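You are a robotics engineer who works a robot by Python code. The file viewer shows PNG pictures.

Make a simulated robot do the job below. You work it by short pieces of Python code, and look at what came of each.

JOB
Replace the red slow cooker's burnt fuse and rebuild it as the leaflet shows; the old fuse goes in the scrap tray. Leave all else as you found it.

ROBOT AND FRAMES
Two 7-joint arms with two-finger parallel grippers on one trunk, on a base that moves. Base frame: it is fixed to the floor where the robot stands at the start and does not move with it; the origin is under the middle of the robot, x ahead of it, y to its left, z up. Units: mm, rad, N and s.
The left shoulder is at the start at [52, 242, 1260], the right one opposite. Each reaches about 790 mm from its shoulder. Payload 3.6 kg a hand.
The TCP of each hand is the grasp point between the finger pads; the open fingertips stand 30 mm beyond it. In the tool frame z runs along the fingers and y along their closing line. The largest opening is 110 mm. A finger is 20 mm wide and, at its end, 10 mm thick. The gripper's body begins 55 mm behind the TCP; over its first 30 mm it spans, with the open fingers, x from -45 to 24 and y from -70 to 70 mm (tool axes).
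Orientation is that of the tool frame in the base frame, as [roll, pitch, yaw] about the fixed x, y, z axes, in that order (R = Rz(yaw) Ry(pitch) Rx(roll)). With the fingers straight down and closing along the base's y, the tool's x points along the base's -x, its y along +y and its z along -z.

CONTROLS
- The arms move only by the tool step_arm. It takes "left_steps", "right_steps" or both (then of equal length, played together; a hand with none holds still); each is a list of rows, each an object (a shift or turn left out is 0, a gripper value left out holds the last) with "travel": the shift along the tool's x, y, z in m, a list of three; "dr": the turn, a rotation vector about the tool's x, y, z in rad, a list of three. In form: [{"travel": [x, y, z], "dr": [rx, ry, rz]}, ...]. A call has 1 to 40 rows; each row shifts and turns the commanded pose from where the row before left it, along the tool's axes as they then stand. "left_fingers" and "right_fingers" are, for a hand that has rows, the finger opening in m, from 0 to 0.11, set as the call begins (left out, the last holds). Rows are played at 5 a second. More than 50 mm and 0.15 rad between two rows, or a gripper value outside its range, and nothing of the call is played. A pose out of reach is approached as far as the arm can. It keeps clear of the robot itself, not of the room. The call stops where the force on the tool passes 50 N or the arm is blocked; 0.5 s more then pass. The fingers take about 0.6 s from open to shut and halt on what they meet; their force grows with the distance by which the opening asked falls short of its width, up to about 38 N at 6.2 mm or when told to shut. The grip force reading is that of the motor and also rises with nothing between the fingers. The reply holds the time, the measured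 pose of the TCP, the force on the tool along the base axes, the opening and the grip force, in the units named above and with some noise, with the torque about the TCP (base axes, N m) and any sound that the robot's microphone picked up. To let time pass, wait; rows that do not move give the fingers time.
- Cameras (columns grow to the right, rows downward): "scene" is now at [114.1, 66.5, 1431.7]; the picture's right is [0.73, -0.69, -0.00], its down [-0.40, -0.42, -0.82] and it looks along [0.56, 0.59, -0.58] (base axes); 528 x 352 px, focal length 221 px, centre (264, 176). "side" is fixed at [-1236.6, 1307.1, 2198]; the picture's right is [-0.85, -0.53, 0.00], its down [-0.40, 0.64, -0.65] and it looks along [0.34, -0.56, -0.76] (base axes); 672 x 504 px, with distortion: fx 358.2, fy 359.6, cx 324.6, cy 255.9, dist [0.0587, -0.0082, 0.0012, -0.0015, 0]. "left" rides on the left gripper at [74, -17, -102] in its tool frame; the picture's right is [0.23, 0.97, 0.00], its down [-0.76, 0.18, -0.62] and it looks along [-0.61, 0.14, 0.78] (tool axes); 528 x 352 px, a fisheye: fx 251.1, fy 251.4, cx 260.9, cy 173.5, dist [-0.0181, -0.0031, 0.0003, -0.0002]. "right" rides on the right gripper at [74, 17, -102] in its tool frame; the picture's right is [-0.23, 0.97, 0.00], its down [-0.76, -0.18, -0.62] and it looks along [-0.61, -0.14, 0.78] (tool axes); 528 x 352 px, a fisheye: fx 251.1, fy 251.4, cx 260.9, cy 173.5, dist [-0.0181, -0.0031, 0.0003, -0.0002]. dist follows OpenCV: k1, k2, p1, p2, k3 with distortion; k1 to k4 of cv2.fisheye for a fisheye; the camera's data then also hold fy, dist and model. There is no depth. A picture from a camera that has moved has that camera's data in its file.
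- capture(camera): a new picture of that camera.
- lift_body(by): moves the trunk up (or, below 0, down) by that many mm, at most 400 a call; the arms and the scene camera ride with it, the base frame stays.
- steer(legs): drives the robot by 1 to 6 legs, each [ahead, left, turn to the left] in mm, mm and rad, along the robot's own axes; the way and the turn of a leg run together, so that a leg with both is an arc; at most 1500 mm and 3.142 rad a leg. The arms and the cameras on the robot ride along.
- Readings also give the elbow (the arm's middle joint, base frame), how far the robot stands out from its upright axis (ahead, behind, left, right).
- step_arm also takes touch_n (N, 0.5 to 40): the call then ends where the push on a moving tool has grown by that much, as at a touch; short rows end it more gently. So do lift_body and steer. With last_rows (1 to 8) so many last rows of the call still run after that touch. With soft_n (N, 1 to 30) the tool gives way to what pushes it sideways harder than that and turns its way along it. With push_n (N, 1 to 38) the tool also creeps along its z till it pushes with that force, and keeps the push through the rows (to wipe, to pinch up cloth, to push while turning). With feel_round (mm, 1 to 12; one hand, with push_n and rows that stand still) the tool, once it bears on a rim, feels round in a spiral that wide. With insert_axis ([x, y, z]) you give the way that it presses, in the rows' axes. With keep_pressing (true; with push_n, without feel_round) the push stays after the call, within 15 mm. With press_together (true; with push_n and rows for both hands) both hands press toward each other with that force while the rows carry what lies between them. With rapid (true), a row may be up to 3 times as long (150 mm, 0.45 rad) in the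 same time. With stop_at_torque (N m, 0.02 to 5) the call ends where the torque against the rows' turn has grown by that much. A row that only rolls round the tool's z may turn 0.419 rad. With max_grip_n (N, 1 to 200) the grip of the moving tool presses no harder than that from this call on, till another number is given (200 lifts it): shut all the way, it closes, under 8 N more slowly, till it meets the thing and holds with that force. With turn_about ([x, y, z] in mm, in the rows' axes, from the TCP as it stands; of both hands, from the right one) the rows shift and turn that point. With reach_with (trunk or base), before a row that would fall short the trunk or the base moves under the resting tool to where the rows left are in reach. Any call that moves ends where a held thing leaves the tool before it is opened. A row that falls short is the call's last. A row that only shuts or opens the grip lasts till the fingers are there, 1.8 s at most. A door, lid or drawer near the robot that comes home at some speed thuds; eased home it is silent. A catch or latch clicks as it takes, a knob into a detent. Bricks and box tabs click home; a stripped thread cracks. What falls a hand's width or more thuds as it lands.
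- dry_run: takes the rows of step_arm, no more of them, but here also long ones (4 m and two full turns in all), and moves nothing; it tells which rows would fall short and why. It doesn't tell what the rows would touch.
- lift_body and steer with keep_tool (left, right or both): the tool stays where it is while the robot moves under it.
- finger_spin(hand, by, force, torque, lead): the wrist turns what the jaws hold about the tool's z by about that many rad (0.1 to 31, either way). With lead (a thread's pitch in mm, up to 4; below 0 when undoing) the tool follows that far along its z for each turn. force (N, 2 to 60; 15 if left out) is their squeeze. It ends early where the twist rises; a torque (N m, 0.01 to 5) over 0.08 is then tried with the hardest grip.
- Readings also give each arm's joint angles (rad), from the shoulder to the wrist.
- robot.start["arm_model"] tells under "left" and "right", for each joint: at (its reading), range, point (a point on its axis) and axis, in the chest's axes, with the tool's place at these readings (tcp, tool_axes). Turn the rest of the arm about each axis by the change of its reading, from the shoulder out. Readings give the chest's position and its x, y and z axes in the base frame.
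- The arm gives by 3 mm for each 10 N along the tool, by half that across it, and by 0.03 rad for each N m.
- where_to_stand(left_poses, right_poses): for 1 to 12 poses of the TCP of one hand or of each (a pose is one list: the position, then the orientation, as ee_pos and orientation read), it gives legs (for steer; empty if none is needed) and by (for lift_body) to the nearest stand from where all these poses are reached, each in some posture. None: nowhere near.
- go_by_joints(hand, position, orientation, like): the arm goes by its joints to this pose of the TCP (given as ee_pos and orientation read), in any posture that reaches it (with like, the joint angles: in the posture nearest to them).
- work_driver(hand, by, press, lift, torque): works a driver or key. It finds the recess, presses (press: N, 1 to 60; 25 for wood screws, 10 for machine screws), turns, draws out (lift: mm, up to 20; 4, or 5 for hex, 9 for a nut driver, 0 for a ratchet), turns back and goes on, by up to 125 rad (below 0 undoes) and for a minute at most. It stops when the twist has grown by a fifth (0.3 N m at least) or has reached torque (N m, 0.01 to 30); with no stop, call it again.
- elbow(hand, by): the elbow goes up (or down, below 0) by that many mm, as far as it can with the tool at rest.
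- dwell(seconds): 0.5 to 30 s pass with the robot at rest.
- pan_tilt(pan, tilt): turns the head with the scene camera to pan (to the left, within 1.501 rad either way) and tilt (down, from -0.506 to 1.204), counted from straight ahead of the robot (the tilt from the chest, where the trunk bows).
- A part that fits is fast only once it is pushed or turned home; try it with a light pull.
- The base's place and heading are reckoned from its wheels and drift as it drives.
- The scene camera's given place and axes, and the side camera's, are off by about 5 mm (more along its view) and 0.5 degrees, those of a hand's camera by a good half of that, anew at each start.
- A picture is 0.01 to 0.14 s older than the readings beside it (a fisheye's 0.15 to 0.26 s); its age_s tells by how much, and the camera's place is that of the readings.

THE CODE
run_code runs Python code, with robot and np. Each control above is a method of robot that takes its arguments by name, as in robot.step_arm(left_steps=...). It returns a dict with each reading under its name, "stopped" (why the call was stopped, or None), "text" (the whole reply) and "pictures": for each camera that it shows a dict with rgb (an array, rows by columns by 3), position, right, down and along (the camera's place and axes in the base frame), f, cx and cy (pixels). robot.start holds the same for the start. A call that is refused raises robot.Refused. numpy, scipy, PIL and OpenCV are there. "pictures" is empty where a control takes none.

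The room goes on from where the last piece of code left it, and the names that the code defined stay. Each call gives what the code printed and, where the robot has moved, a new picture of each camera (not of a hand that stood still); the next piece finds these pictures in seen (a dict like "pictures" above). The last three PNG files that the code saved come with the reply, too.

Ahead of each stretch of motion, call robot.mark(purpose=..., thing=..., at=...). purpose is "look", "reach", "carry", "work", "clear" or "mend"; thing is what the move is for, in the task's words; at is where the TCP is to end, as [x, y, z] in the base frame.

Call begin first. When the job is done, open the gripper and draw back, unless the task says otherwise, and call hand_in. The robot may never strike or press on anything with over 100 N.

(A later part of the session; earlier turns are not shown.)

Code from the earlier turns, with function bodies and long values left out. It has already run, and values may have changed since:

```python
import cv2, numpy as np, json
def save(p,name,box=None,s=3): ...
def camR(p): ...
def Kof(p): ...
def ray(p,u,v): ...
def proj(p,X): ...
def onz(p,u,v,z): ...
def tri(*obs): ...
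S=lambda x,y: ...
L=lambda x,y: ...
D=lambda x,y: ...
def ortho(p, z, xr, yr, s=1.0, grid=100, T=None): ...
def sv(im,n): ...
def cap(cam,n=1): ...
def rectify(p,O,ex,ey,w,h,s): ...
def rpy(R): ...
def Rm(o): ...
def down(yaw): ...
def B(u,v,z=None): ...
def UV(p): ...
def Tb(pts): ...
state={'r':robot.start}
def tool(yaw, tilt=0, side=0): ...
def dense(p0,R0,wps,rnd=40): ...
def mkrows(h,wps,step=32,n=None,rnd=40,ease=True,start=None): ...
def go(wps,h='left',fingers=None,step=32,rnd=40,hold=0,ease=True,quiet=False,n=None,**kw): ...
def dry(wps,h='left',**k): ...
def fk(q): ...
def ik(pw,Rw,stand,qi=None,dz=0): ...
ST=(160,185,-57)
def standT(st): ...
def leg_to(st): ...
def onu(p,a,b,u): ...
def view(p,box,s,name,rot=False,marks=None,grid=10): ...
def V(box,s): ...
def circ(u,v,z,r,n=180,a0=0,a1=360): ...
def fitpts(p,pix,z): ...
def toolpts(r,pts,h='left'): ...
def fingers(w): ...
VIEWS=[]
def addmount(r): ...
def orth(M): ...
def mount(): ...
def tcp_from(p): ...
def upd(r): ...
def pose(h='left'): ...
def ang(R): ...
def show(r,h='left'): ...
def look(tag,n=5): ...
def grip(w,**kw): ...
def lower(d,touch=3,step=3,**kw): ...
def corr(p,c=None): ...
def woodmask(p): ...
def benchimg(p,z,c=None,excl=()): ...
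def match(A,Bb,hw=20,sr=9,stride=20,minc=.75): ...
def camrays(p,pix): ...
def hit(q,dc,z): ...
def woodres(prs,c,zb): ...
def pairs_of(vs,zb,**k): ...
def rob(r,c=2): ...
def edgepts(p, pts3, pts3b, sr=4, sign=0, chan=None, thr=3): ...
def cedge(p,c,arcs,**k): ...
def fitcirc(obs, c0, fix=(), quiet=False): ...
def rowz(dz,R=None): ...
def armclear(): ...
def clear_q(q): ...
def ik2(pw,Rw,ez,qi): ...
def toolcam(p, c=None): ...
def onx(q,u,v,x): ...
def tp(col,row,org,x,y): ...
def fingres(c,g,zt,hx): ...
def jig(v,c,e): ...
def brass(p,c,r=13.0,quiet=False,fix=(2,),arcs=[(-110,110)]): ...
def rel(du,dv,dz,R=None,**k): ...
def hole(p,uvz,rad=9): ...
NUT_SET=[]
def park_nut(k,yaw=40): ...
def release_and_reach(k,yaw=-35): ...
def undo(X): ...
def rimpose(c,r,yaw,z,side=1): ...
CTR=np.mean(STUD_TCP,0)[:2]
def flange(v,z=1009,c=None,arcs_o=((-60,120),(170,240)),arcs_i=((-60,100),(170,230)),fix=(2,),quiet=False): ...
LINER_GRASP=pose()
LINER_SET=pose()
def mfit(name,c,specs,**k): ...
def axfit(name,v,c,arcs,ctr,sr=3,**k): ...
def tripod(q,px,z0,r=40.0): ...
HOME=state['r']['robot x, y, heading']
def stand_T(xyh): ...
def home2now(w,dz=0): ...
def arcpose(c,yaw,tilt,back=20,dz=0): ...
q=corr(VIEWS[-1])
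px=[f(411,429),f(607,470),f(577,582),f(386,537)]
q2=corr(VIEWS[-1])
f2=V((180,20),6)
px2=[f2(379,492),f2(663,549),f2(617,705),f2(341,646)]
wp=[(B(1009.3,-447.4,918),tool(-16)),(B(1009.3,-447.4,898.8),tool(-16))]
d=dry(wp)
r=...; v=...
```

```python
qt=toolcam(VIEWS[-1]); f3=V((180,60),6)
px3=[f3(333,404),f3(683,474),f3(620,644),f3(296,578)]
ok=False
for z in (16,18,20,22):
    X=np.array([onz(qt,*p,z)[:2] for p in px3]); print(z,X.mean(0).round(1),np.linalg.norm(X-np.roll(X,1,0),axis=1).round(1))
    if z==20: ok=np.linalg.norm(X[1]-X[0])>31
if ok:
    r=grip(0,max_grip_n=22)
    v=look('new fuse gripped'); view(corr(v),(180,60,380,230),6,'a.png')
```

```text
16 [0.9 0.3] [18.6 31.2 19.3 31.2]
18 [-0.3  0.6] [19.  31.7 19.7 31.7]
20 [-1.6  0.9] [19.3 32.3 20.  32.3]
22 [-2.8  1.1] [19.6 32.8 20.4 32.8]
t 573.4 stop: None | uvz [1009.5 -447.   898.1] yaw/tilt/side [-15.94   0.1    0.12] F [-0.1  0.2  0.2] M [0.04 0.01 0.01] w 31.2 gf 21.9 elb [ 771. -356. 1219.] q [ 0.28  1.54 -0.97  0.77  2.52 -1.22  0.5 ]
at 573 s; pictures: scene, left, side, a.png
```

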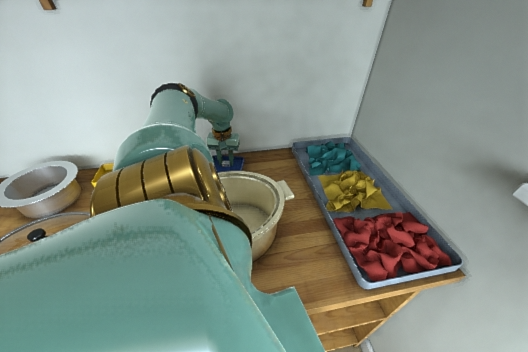

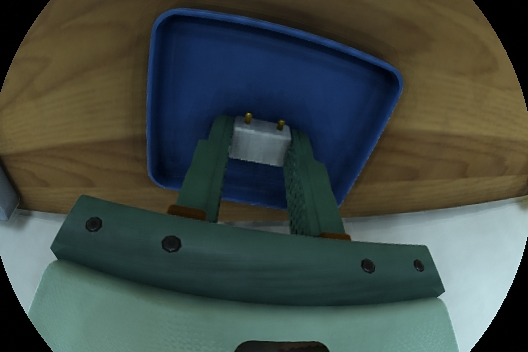

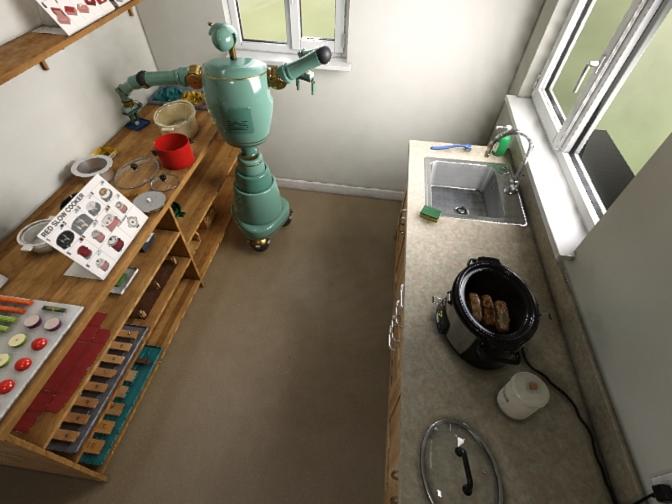

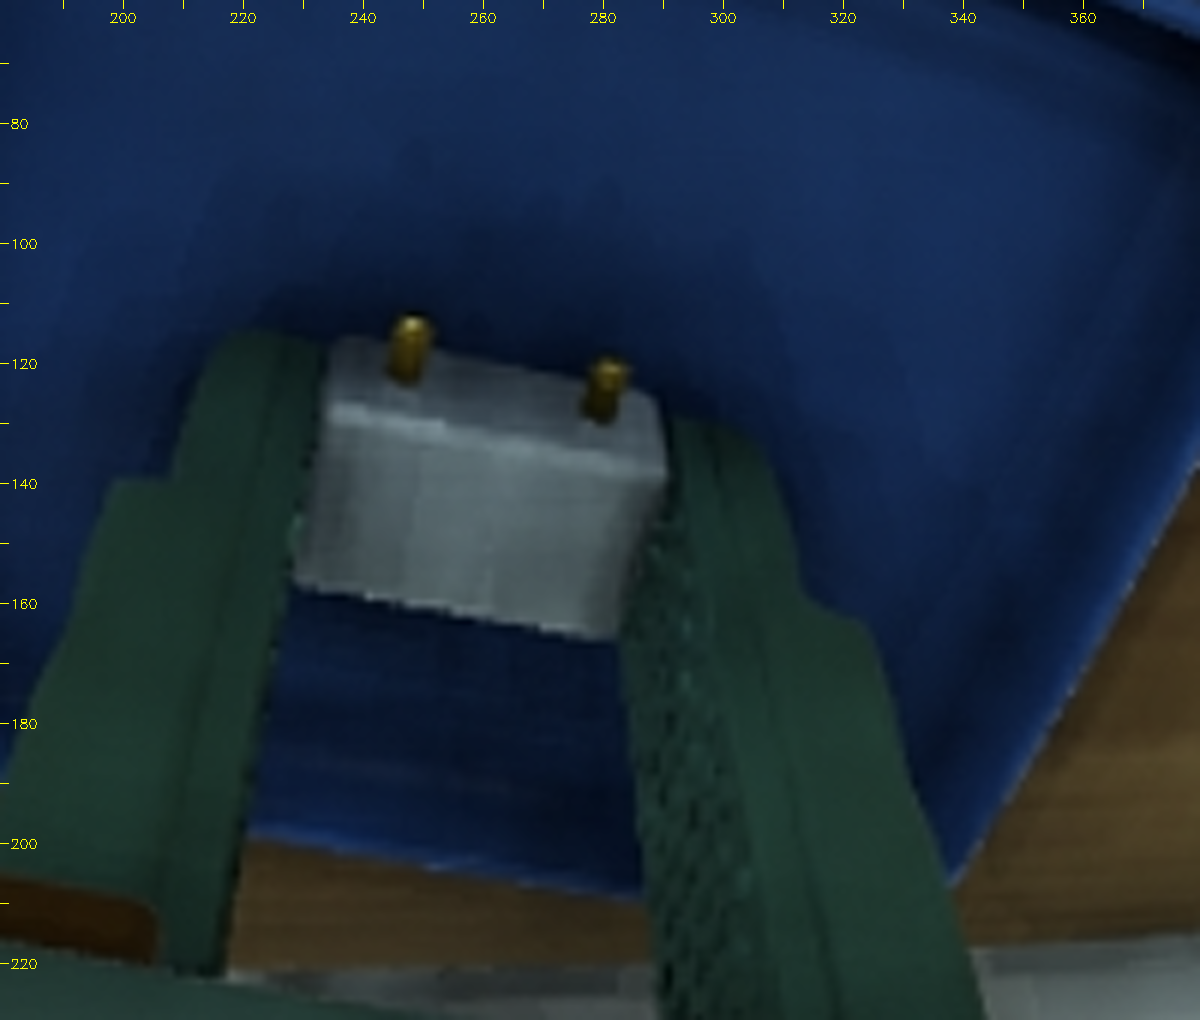

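```python
pd=cap('side',5)
im=ortho(pd,60,(-300,700),(-900,500),s=.8,grid=100,T=Tb); sv(im,'a.png')
view(pd,(180,120,340,280),6,'b.png')
print(robot.start['stands out'] if 'stands out' in robot.start else None, state['r']['stands out'])
for v in VIEWS[60:65]:
    print(v['tag'],UV(tcp_from(v)[0]).round(0),ang(tcp_from(v)[1]).round(0))
w=home2now((B(866,182,1075),tool(-180))); print(UV(w[0]),ang(w[1]))
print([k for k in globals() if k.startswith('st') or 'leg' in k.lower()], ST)
```

```text
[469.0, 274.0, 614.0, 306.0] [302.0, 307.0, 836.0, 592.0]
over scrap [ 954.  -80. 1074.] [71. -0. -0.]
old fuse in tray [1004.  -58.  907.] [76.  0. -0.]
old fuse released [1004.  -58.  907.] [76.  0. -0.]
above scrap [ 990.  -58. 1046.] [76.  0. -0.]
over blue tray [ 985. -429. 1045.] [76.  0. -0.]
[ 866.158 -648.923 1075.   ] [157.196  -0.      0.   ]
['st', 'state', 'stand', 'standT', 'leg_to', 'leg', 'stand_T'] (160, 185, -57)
at 573 s; pictures: a.png, b.png
```

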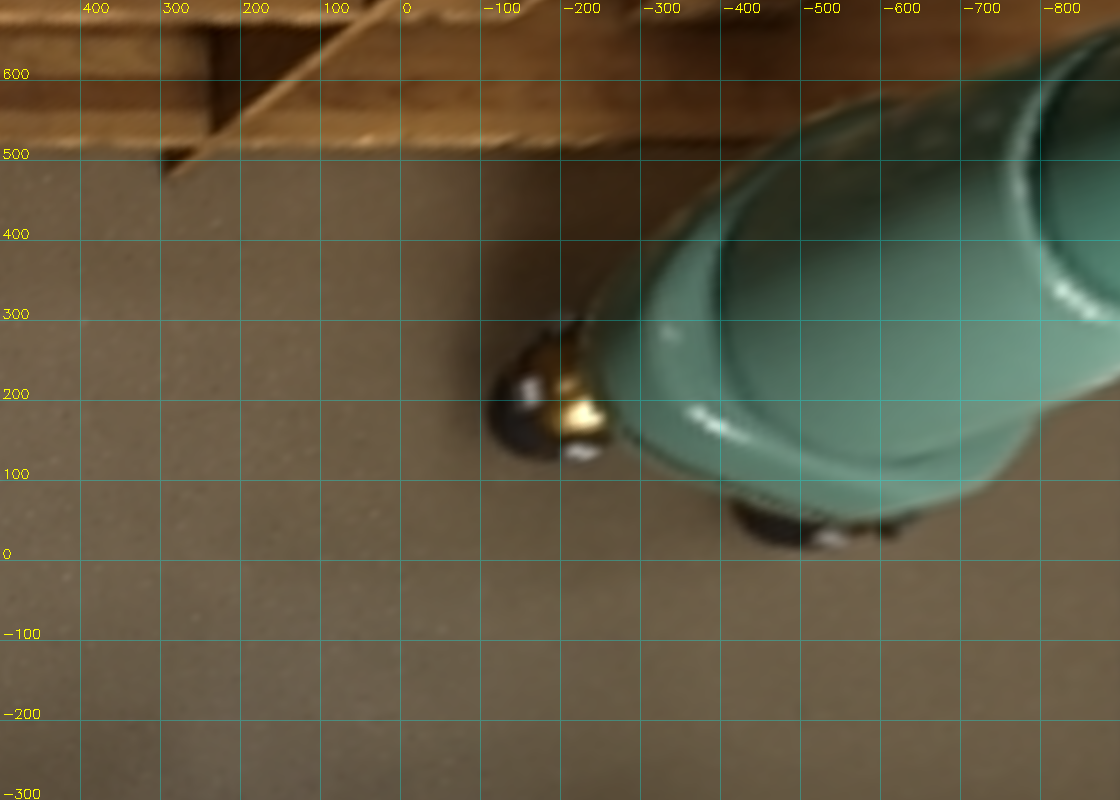

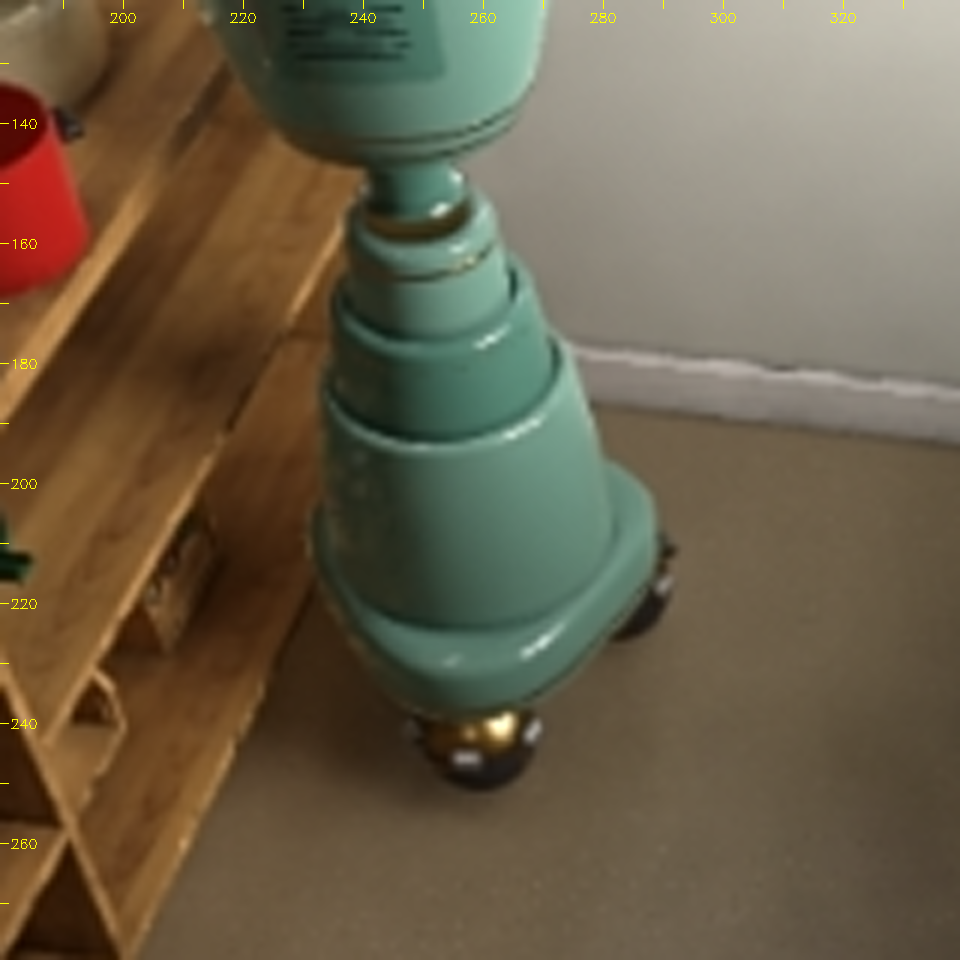

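```python
robot.mark(purpose='carry',thing='new fuse',at=list(map(float,B(866,182,972))))
r=upd(robot.lift_body(by=79)); show(r); print(r['chest position'],r['trunk travel left (down, up)'])
w=home2now((B(868,195,1080),tool(-180)))
wp=[(B(975,-480,1040),tool(-50)),(B(920,-565,1075),tool(-130)),w]
d=dry(wp,step=42)
if 'every row' in d['text'] and r['stopped'] is None:
    r=go(wp,step=42); print(r['chest position'],r['trunk travel left (down, up)'])
```

```text
t 574.9 stop: None | uvz [1009.  -447.8  976.6] yaw/tilt/side [-15.99   0.1    0.03] F [-0.8  0.9  0.5] M [ 0.01 -0.03 -0.01] w 31.2 gf 22.1 elb [ 763. -348. 1282.] q [ 0.13  1.48 -0.68  0.72  2.35 -1.31  0.58]
[342.9, -282.0, 1329.0] [-443.0, 320.0]
every row is in reach
t 580.5 stop: None | uvz [ 872.6 -638.4 1080. ] yaw/tilt/side [157.17   0.24  -0.04] F [ 0.5  0.1 -1. ] M [0.02 0.   0.02] w 31.2 gf 22.7 elb [ 763. -369. 1277.] q [ 0.43  1.39 -0.36  1.38  2.01 -1.9  -1.65]
[343.4, -281.9, 1330.0] [-443.0, 320.0]
at 580 s; pictures: scene, right, left, side
```

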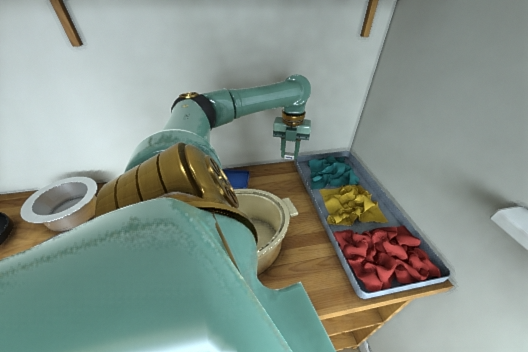

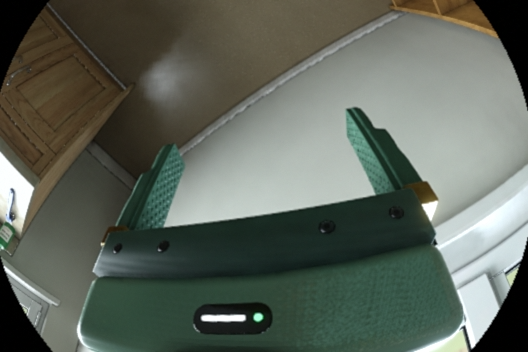

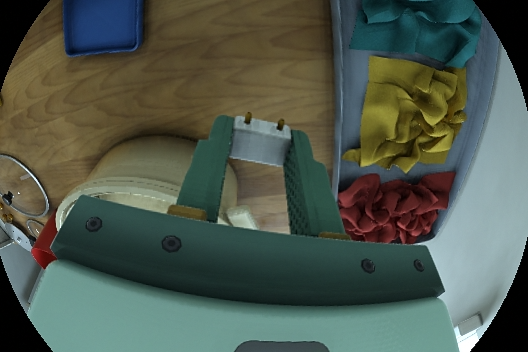

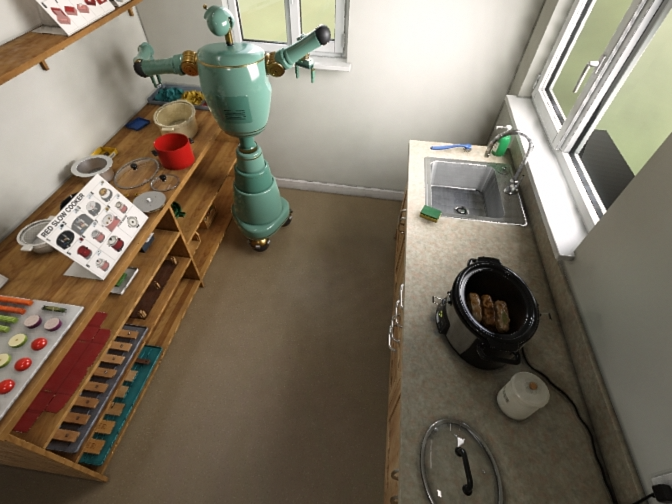

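```python
def chest_at(xyh):
    Rn,tn=stand_T(state['r']['robot x, y, heading']); Rh,th=stand_T(xyh)
    return Rh@Rn.T@(np.array(state['r']['chest position'])-tn)+th, Rh@Rn.T@np.array(state['r']['chest axes']).T
Cp,CR=chest_at(HOME); qn=np.array(state['r']['left_joint angles'])
print('arrival',clear_q(qn))
c=(866,182,950.5)
for name,w in [('above',(B(868,195,1080),tool(-180))),('set',arcpose(c,-180,0,20)),('45',arcpose(c,-180,-45,20,6)),('level',arcpose(c,-180,-87,20)),('insert',(B(870,400,922),tool(-176.3,3)))]:
    print(name); qi=qn.copy()
    for ez in (1100,1150,1200,1250,1300,1350,1400):
        qq,e=ik2(w[0],w[1],ez,qi); 
        print('  ',ez,'err %.1f'%e,clear_q(qq),qq.round(2))
```

```text
arrival (147, array([ 663.,  400., 1279.]))
above
   1100 err 5.3 (113, array([ 631.,  319., 1149.])) [ 0.43  0.82  0.4   1.39  1.88 -2.86 -1.3 ]
   1150 err 0.5 (110, array([ 635.,  323., 1155.])) [ 0.43  0.84  0.37  1.38  1.91 -2.86 -1.28]
   1200 err 0.0 (88, array([ 649.,  371., 1200.])) [ 0.33  1.08  0.14  1.38  1.9  -2.38 -1.48]
   1250 err 0.0 (121, array([ 659.,  394., 1250.])) [ 0.32  1.29 -0.12  1.38  1.96 -2.05 -1.59]
   1300 err 0.0 (169, array([ 666.,  400., 1300.])) [ 0.74  1.46 -0.77  1.38  2.05 -1.78 -1.7 ]
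   1350 err 0.2 (216, array([ 670.,  391., 1347.])) [ 2.31  1.43 -2.57  1.38  2.17 -1.53 -1.81]
   1400 err 3.6 (220, array([ 672.,  386., 1350.])) [ 2.29  1.41 -2.57  1.36  2.19 -1.52 -1.82]
set
   1100 err 0.0 (201, array([ 589.,  239., 1101.])) [ 0.53  0.47  0.69  1.22  0.93 -2.4  -2.02]
   1150 err 0.0 (90, array([ 627.,  345., 1150.])) [ 0.31  0.89  0.11  1.22  1.51 -2.06 -1.77]
   1200 err 0.0 (89, array([ 649.,  370., 1200.])) [ 0.34  1.12 -0.26  1.22  1.7  -1.78 -1.78]
   1250 err 0.0 (129, array([ 667.,  372., 1250.])) [ 0.63  1.29 -0.84  1.22  1.86 -1.51 -1.84]
   1300 err 0.0 (182, array([ 681.,  355., 1300.])) [ 1.43  1.33 -1.92  1.22  2.07 -1.23 -1.93]
   1350 err 0.6 (220, array([ 687.,  331., 1333.])) [ 1.85  1.23 -2.57  1.22  2.26 -1.04 -2.05]
   1400 err 2.3 (220, array([ 687.,  333., 1334.])) [ 1.86  1.24 -2.57  1.23  2.25 -1.05 -2.04]
45
   1100 err 0.0 (100, array([ 544.,  414., 1100.])) [-0.18  0.73  0.23  1.8   0.51 -1.48 -1.63]
   1150 err 0.0 (54, array([ 583.,  434., 1150.])) [-0.23  0.96  0.06  1.8   0.58 -1.44 -1.38]
   1200 err 0.0 (57, array([ 617.,  436., 1200.])) [-0.22  1.17 -0.13  1.8   0.64 -1.38 -1.17]
   1250 err 0.0 (98, array([ 646.,  422., 1250.])) [ 0.01  1.36 -0.53  1.8   0.67 -1.31 -0.96]
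   1300 err 0.0 (148, array([ 670.,  391., 1300.])) [ 1.39  1.44 -2.1   1.8   0.69 -1.21 -0.73]
   1350 err 0.8 (167, array([ 677.,  374., 1318.])) [ 1.79  1.37 -2.57  1.8   0.69 -1.17 -0.64]
   1400 err 2.0 (168, array([ 677.,  373., 1318.])) [ 1.79  1.37 -2.57  1.8   0.7  -1.17 -0.65]
level
   1100 err 0.0 (115, array([ 546.,  411., 1100.])) [-0.17  0.77 -0.27  1.54 -0.55 -1.43 -0.73]
   1150 err 0.0 (61, array([ 607.,  396., 1150.])) [ 0.06  1.02 -0.78  1.54 -0.18 -1.73 -0.39]
   1200 err 0.0 (104, array([ 656.,  346., 1200.])) [ 0.68  1.13 -1.67  1.54  0.25 -1.98  0.01]
   1250 err 0.9 (190, array([ 678.,  263., 1240.])) [ 1.27  0.95 -2.57  1.55  0.7  -2.09  0.43]
   1300 err 4.7 (189, array([ 679.,  266., 1243.])) [ 1.28  0.97 -2.57  1.56  0.69 -2.09  0.41]
   1350 err 8.5 (187, array([ 680.,  269., 1247.])) [ 1.3   0.98 -2.57  1.58  0.68 -2.08  0.4 ]
   1400 err 12.2 (186, array([ 681.,  273., 1250.])) [ 1.31  0.99 -2.57  1.6   0.67 -2.07  0.39]
insert
   1100 err 1.3 (88, array([ 597.,  332., 1111.])) [ 0.32  0.66  1.15  0.96  0.73 -2.13 -2.58]
   1150 err 0.0 (3, array([ 594.,  420., 1150.])) [-0.1   0.91  0.66  0.95  1.41 -1.9  -2.33]
   1200 err 0.0 (44, array([ 608.,  448., 1200.])) [-0.32  1.12  0.35  0.95  1.74 -1.6  -2.33]
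   1250 err 0.0 (92, array([ 630.,  448., 1250.])) [-0.43  1.33  0.02  0.95  2.06 -1.31 -2.42]
   1300 err 0.0 (142, array([ 660.,  413., 1300.])) [ 1.42  1.5  -2.39  0.95  2.59 -0.98 -2.67]
   1350 err 2.3 (144, array([ 660.,  413., 1304.])) [ 1.59  1.5  -2.57  0.97  2.59 -0.97 -2.67]
   1400 err 10.0 (160, array([ 671.,  391., 1327.])) [-1.07  1.76 -0.14  1.04  2.86 -0.83 -2.83]
at 580 s; pictures: none, as the robot has not moved
```

```python
S1=[*B(156,40),HOME[2]]
Cp,CR=chest_at(S1)
for name,w in [('set',arcpose(c,-180,0,20)),('45',arcpose(c,-180,-45,20,6)),('level',arcpose(c,-180,-87,20))]:
    print(name); qi=qn.copy()
    for ez in (1100,1150,1200,1250):
        qq,e=ik2(w[0],w[1],ez,qi); 
        print('  ',ez,'err %.1f'%e,clear_q(qq),qq.round(2))
def at2now(w,S,dz=0):
    Rn,tn=stand_T(state['r']['robot x, y, heading']); Rh,th=stand_T(S)
    return (Rn@Rh.T@(np.array(w[0])-th)+tn+[0,0,dz],Rn@Rh.T@w[1])
yw=-180
seq=[(B(866,182,1030),tool(yw)),arcpose(c,yw,0,20),arcpose(c,yw,-45,20,6),arcpose(c,yw,-87,20),arcpose(c,yw,-87,20,40),(B(865,230,1060),tool(yw,-45)),(B(870,257,1080),tool(-176.3,3))]
rows=mkrows('left',[at2now(w,S1) for w in seq],n=40,ease=False,rnd=5)
print(robot.dry_run(left_steps=rows)['text'])
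```

```text
set
   1100 err 0.0 (229, array([ 584.,  202., 1100.])) [ 0.19  0.65  0.86  1.28  1.21 -2.4  -2.13]
   1150 err 0.0 (158, array([ 594.,  280., 1150.])) [-0.13  0.91  0.59  1.28  1.54 -2.06 -2.03]
   1200 err 0.0 (142, array([ 608.,  308., 1200.])) [-0.34  1.1   0.45  1.28  1.7  -1.78 -2.04]
   1250 err 0.0 (161, array([ 625.,  315., 1250.])) [-0.55  1.29  0.37  1.28  1.85 -1.51 -2.09]
45
   1100 err 0.4 (167, array([ 473.,  337., 1107.])) [ 2.61  2.57 -2.45  1.85  0.6  -1.2  -2.04]
   1150 err 0.0 (135, array([ 498.,  365., 1150.])) [ 2.45  2.41 -2.52  1.85  0.58 -1.13 -1.82]
   1200 err 0.3 (116, array([ 528.,  380., 1200.])) [ 2.28  2.24 -2.57  1.85  0.55 -1.06 -1.58]
   1250 err 0.0 (122, array([ 562.,  379., 1250.])) [ 2.07  2.06 -2.57  1.85  0.5  -0.99 -1.31]
level
   1100 err 0.0 (206, array([ 455.,  337., 1100.])) [-0.57  0.55  0.31  1.59 -1.01 -0.92 -0.77]
   1150 err 0.0 (148, array([ 518.,  353., 1150.])) [-0.64  0.84  0.04  1.59 -0.7  -1.28 -0.5 ]
   1200 err 0.0 (127, array([ 589.,  331., 1200.])) [-0.54  1.15 -0.38  1.59 -0.33 -1.62 -0.16]
   1250 err 0.1 (223, array([ 674.,  212., 1249.])) [ 1.1   1.23 -2.57  1.59  0.43 -2.06  0.57]
every row is in reach
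at 580 s; pictures: scene, side
```

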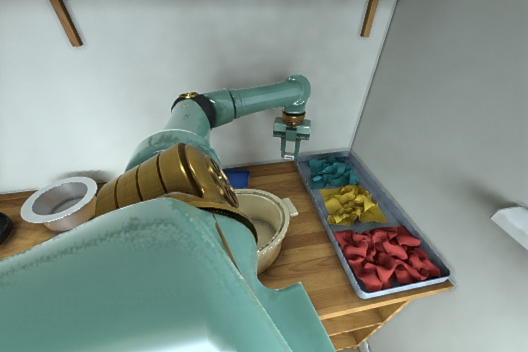

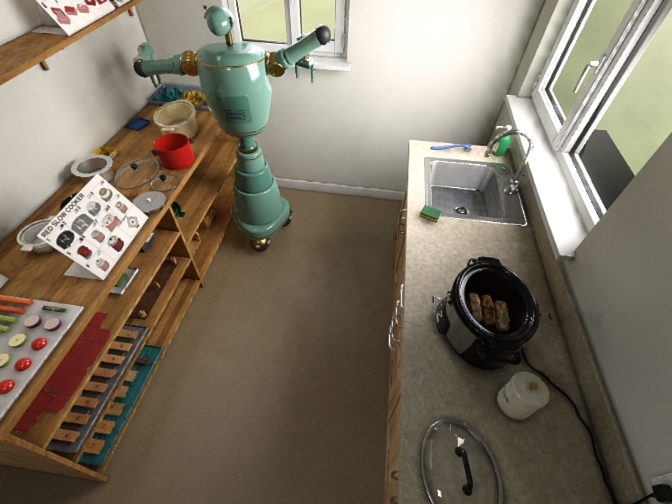

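```python
def leg_ab(a,b):
    x,y,h=a; th=b[2]-h
    d=np.array([[np.cos(h),np.sin(h)],[-np.sin(h),np.cos(h)]])@(np.array(b[:2])-[x,y])
    if abs(th)>1e-4:
        Vm=np.array([[np.sin(th),-(1-np.cos(th))],[1-np.cos(th),np.sin(th)]])/th; d=np.linalg.solve(Vm,d)
    return [float(d[0]),float(d[1]),float(th)]
a=state['r']['robot x, y, heading']; m=[*B(170,-170),a[2]+0.03]
legs=[leg_ab(a,m),leg_ab(m,S1)]; print(legs)
r=upd(robot.steer(legs=legs)); show(r); print(r['robot x, y, heading'],S1,r['chest position'])
EPOCH=4
v=look('stop 1')
```

```text
[[-205.72420204916398, -2.977548965491971, 0.030000000000000027], [-201.2928353355144, 65.4254746615257, 0.368]]
t 583.9 stop: None | uvz [ 873.6   49.5 1080.9] yaw/tilt/side [-179.64    0.18    0.  ] F [ 0.1  0.7 -0.3] M [-0.02 -0.   -0.01] w 31.2 gf 21.9 elb [ 665.  254. 1279.] q [ 0.43  1.39 -0.36  1.38  2.01 -1.9  -1.65]
[134.8, 88.3, -0.621] [np.float64(129.65641757578237), np.float64(95.52598275555377), -0.622] [149.6, 81.1, 1330.6]
at 584 s; pictures: scene, right, left, side
```

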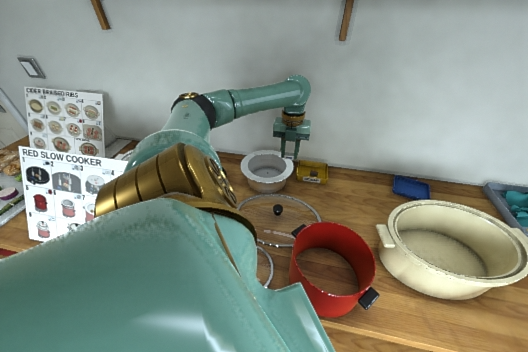

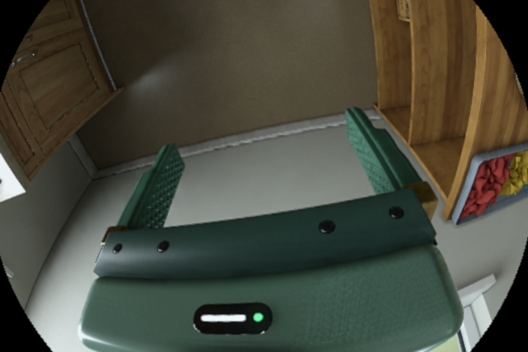

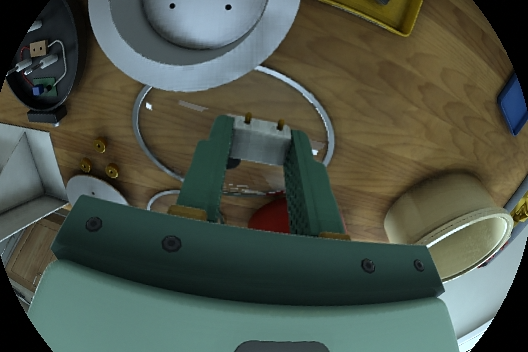

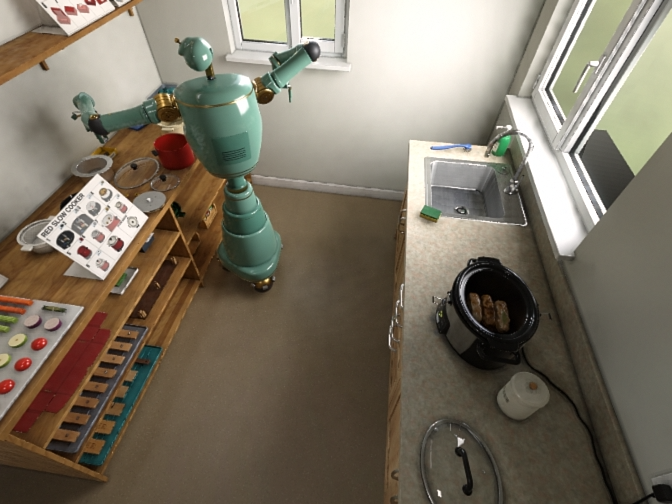

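```python
v=VIEWS[-1]
print(UV(LINER_SET[0]),UV(LINER_GRASP[0]),NUT_SET,CTR)
LZ=1009-(UV(LINER_GRASP[0])[2]-UV(LINER_SET[0])[2]); print('flange z',LZ)
co,ci=flange(VIEWS[28],z=LZ,c=(948.3,139.7),arcs_o=((130,230),),arcs_i=((130,230),(-60,60)))
marks=[(circ(*co),(255,0,0)),(circ(*ci),(255,0,0))]+[(circ(n[0],n[1],876,12.5,n=20),(255,0,0)) for n in NUT_SET]+[(circ(870.3,400,897,105),(255,0,0))]
view(corr(v),(0,0,400,240),3,'a.png',marks=marks)
```

```text
[862.107 171.523 956.782] [ 783.508  431.287 1026.164] [array([649.276, 329.313, 893.697]), array([649.541, 268.306, 896.647]), array([701.524, 284.455, 893.159])] [870.425 399.952]
flange z 939.6182501002056
[955.65 143.48 939.62 112.44] n 28 mad 0.14
[952.64 143.49 939.62  81.13] n 69 mad 0.3
at 584 s; pictures: a.png
```

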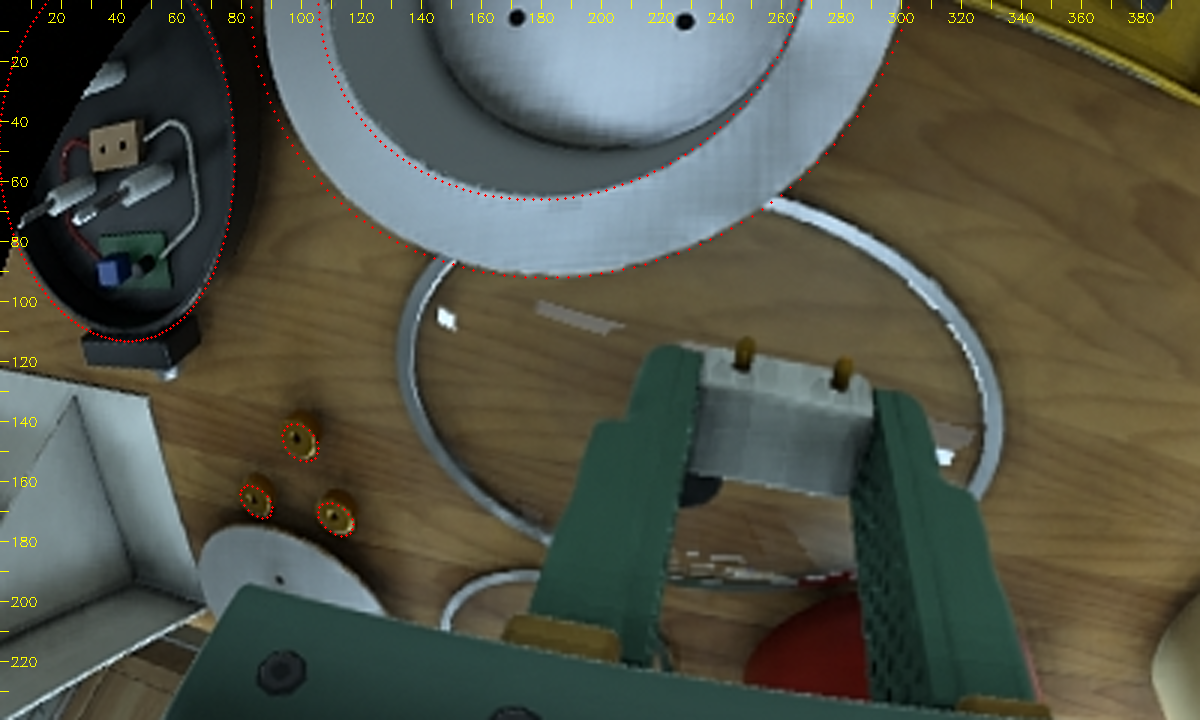

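```python
co,ci=flange(v,z=940,c=(950,141),arcs_o=((100,270),),arcs_i=((100,200),))
co2,ci2=flange(v,z=940,c=(950,141),arcs_o=((100,270),),arcs_i=((100,200),),fix=(3,))
co3,ci3=flange(VIEWS[28],z=940,c=(950,141),arcs_o=((130,230),),arcs_i=((130,230),(-60,60)),fix=(3,))
for n in NUT_SET:
    print(n, UV(onz(corr(v),*hole(v,(n[0],n[1]+1,876),rad=3),876)).round(1))
```

```text
[952.61 141.15 940.   107.68] n 67 mad 0.14
[951.74 141.36 940.    78.81] n 39 mad 0.17
[952.54 140.32 942.62 106.5 ] n 67 mad 0.14
[951.76 141.19 940.45  78.7 ] n 39 mad 0.17
[950.22 140.75 946.27 106.5 ] n 28 mad 0.1
[949.57 142.21 943.08  78.7 ] n 70 mad 0.29
[649.276 329.313 893.697] [650.3 330.6 876. ]
[649.541 268.306 896.647] [651.1 269.  876. ]
[701.524 284.455 893.159] [704.3 286.7 876. ]
at 584 s; pictures: none, as the robot has not moved
```

```python
robot.mark(purpose='carry',thing='new fuse',at=list(map(float,B(868,180.4,975))))
wp=[(B(868,178,1030),tool(-180)),(B(868,180.4,986),tool(-180))]
d=dry(wp)
if 'every row' in d['text']:
    r=go(wp,step=28,rnd=30,hold=2); print('clear',armclear())
    v=look('fuse over flange'); view(corr(v),(100,0,420,230),4,'a.png',marks=[(circ(952.2,141.2,942,106.7),(255,0,0)),(circ(952.2,141.2,942,78.7),(255,0,0))])
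```

```text
every row is in reach
t 586.1 stop: None | uvz [867.7 179.6 983.9] yaw/tilt/side [179.82   0.21   0.28] F [ 0.1  0.3 -0.9] M [-0.02 -0.   -0.01] w 31.2 gf 23.0 elb [ 658.  282. 1345.] q [ 0.13  1.68 -0.82  1.31  2.22 -1.06 -2.3 ]
clear 244
at 586 s; pictures: scene, left, side, a.png
```

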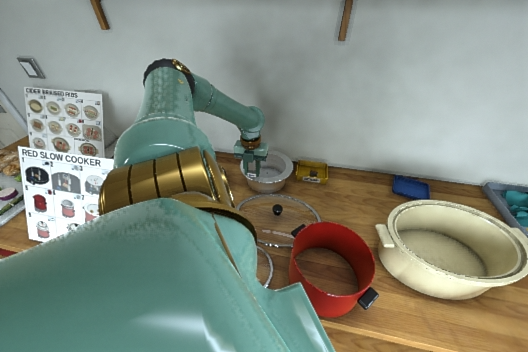

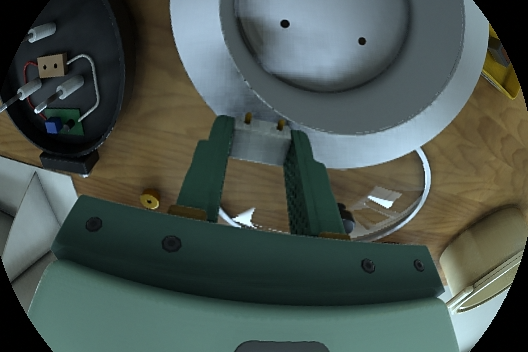

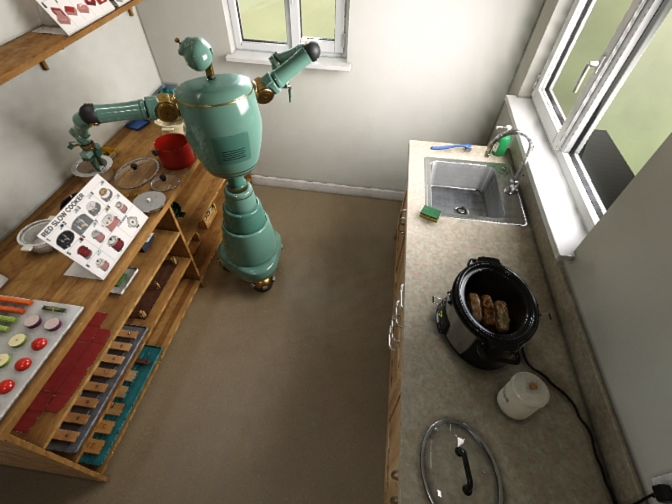

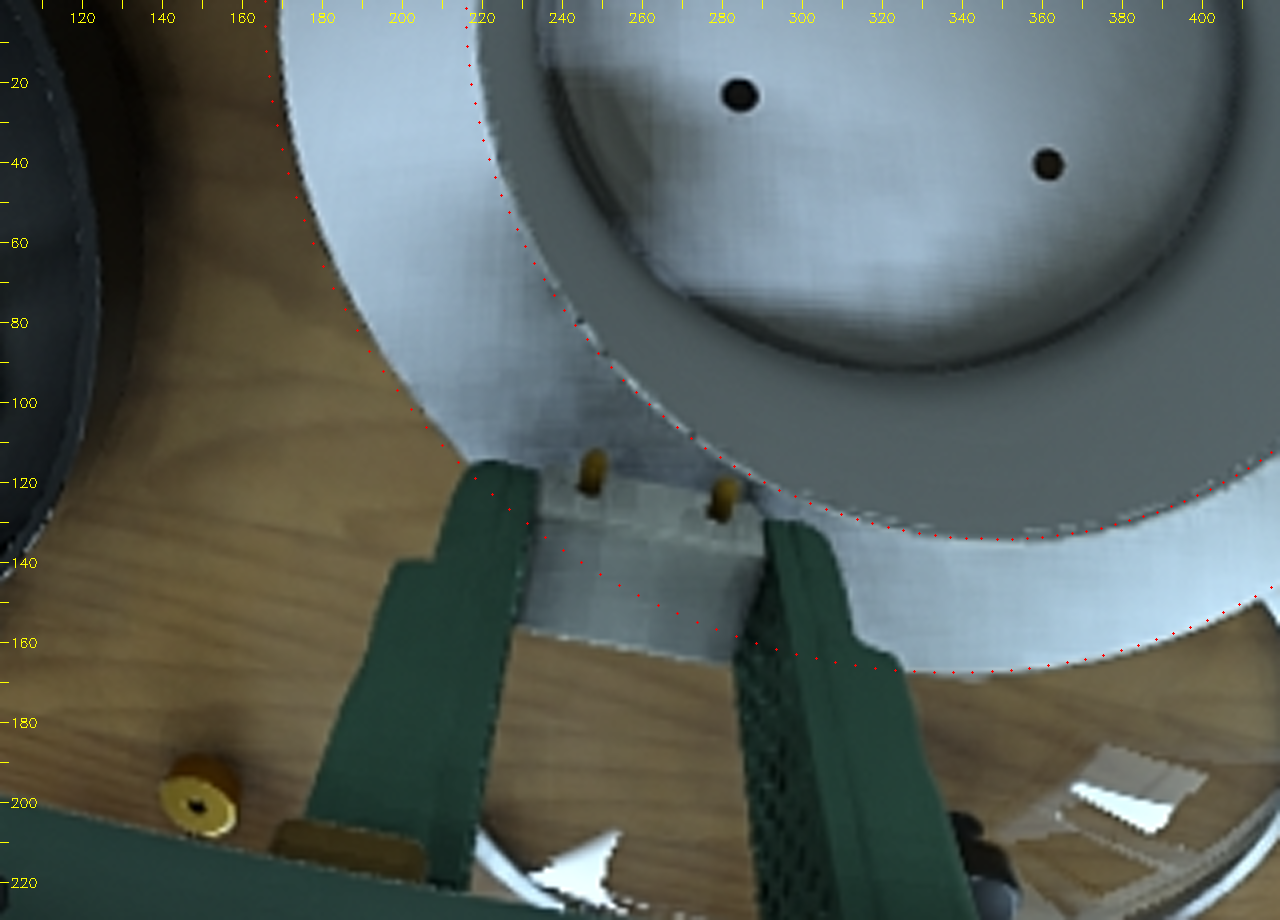

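```python
co,ci=flange(v,z=941,c=(952,141),arcs_o=((90,140),(185,260)),arcs_i=((90,150),(175,260)),fix=(3,))
r=lower(15,touch=2,step=1.5)
v=look('fuse on flange'); view(corr(v),(180,60,380,230),6,'a.png')
```

```text
[952.14 139.25 941.94 106.5 ] n 45 mad 0.1
[952.41 139.7  942.29  78.7 ] n 53 mad 0.18
t 588.3 stop: stopped in row 8 (left hand): the force on the tool changed by as much as was asked; the commanded pose now lies on the row's line, as far along as the tool got | uvz [868.2 180.5 975.9] yaw/tilt/side [179.88   0.18   0.15] F [-0.2 -0.2  0.6] M [ 0.01  0.04 -0.02] w 31.2 gf 22.7 elb [ 659.  283. 1338.] q [ 0.13  1.66 -0.82  1.29  2.21 -1.06 -2.3 ]
  >> stopped in row 8 (left hand): the force on the tool changed by as much as was asked; the commanded pose now lies on the row's line, as far along as the tool got
at 588 s; pictures: scene, left, side, a.png
```

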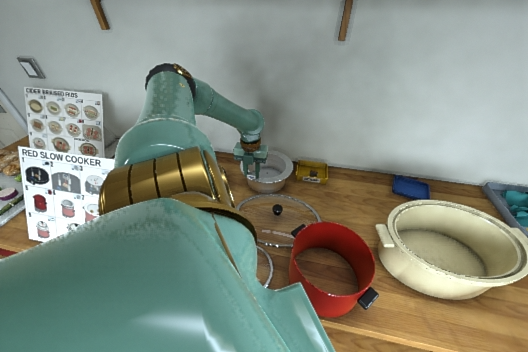

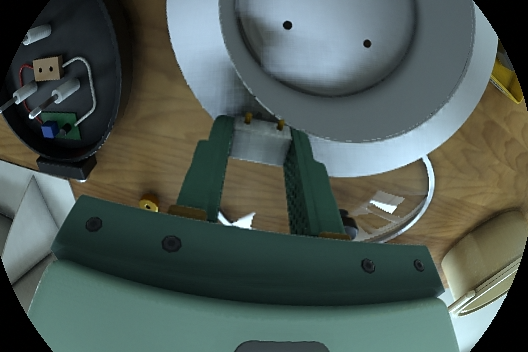

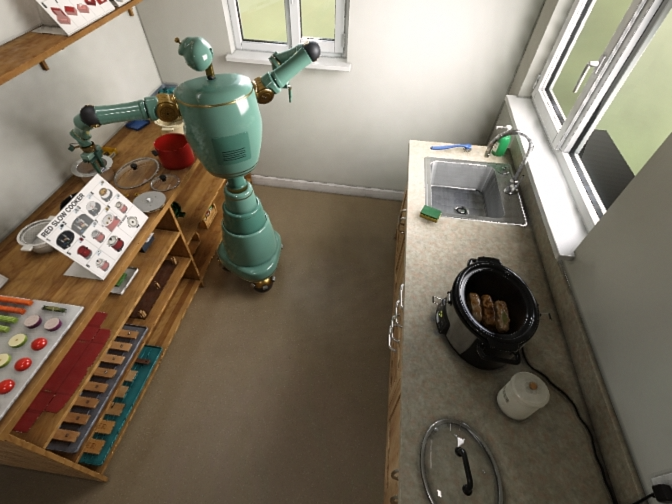

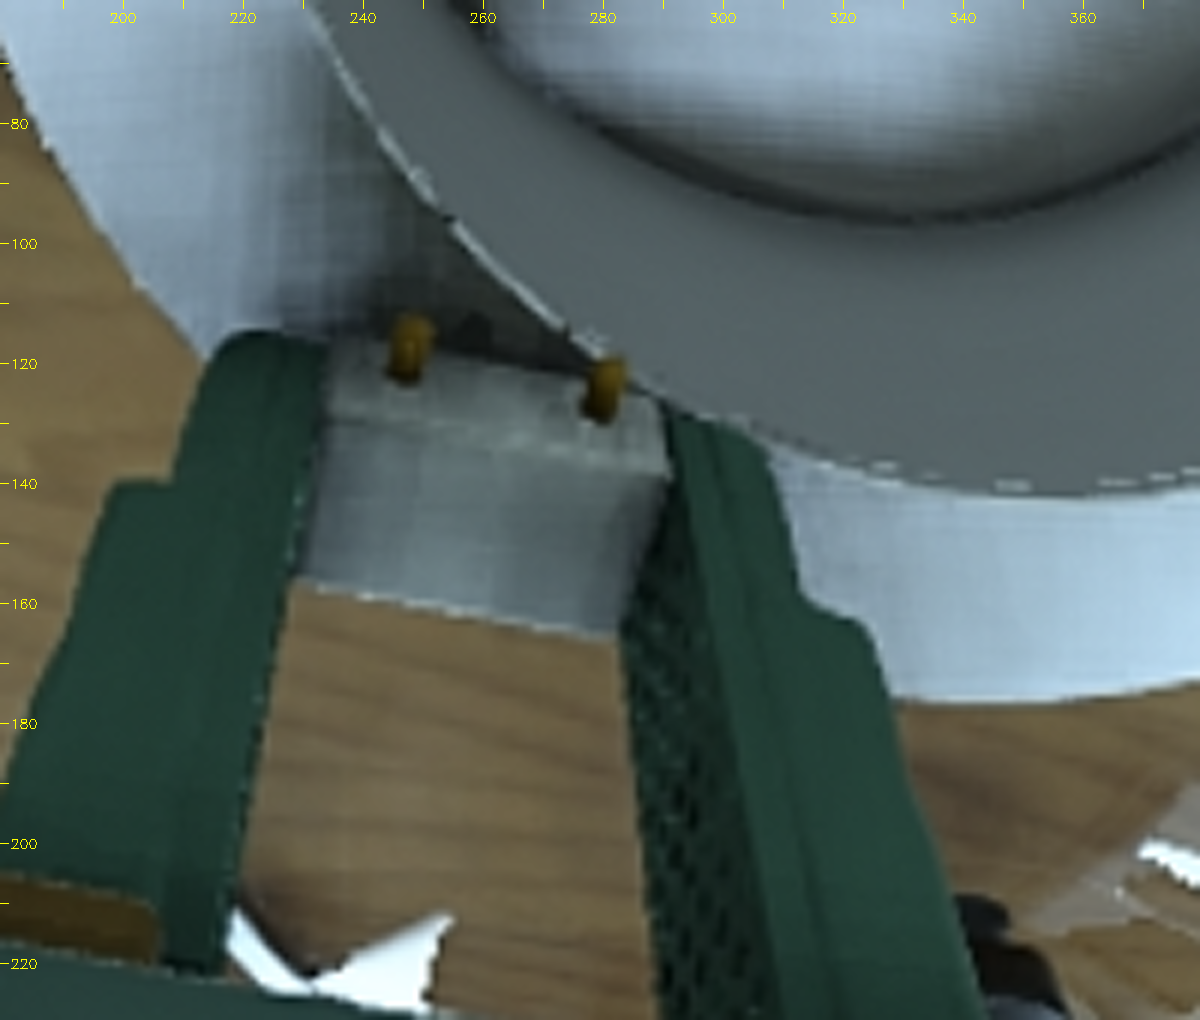

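```python
FUSE_ON=UV(pose()[0])
def tip(c,yaw,tilt): return arcpose(c,yaw,tilt,30)
wp=[tip((868,180.5,962),-180,-4),tip((867,180.5,969),-180,-45),tip((869,180.5,963),-180,-88)]
d=dry(wp,step=32,rnd=10)
if 'every row' in d['text']:
    robot.mark(purpose='clear',thing='new fuse',at=list(map(float,pose()[0])))
    r=grip(50)
    v=look('fuse left on flange'); view(corr(v),(180,60,380,230),5,'a.png')
    robot.mark(purpose='reach',thing='new fuse',at=list(map(float,tip((873,180.5,955),-180,-88)[0])))
    # dense waypoints keep the finger tips on their small arc
    wp=[tip((868,180.5,960),-180,-2)]+[tip((np.interp(t,[0,45,88],[868,867,869]),180.5,np.interp(t,[0,20,50,88],[962,968,969,963])),-180,-t) for t in (15,30,45,60,75,88)]
    r=go(wp,step=30,rnd=10,hold=2,touch_n=None) if False else go(wp,step=30,rnd=10,hold=2)
    print('clear',armclear())
    v=look('level at fuse'); view(corr(v),(180,60,380,230),6,'b.png')
```

```text
every row is in reach
t 588.9 stop: None | uvz [866.8 180.4 975.2] yaw/tilt/side [179.8    0.26   0.1 ] F [-0.1  0.  -0.8] M [0.01 0.04 0.01] w 50.0 gf 0.0 elb [ 659.  283. 1338.] q [ 0.13  1.66 -0.82  1.29  2.21 -1.05 -2.3 ]
t 593.0 stop: None | uvz [838.9 178.8 963. ] yaw/tilt/side [174.31 -88.25  -5.71] F [-0.5  0.6  0.2] M [-0.02 -0.01  0.01] w 50.0 gf 0.1 elb [ 649.  272. 1243.] q [ 0.29  1.38 -1.54  1.65  0.12 -1.99  0.28]
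clear 175
at 593 s; pictures: scene, left, side, a.png, b.png
```

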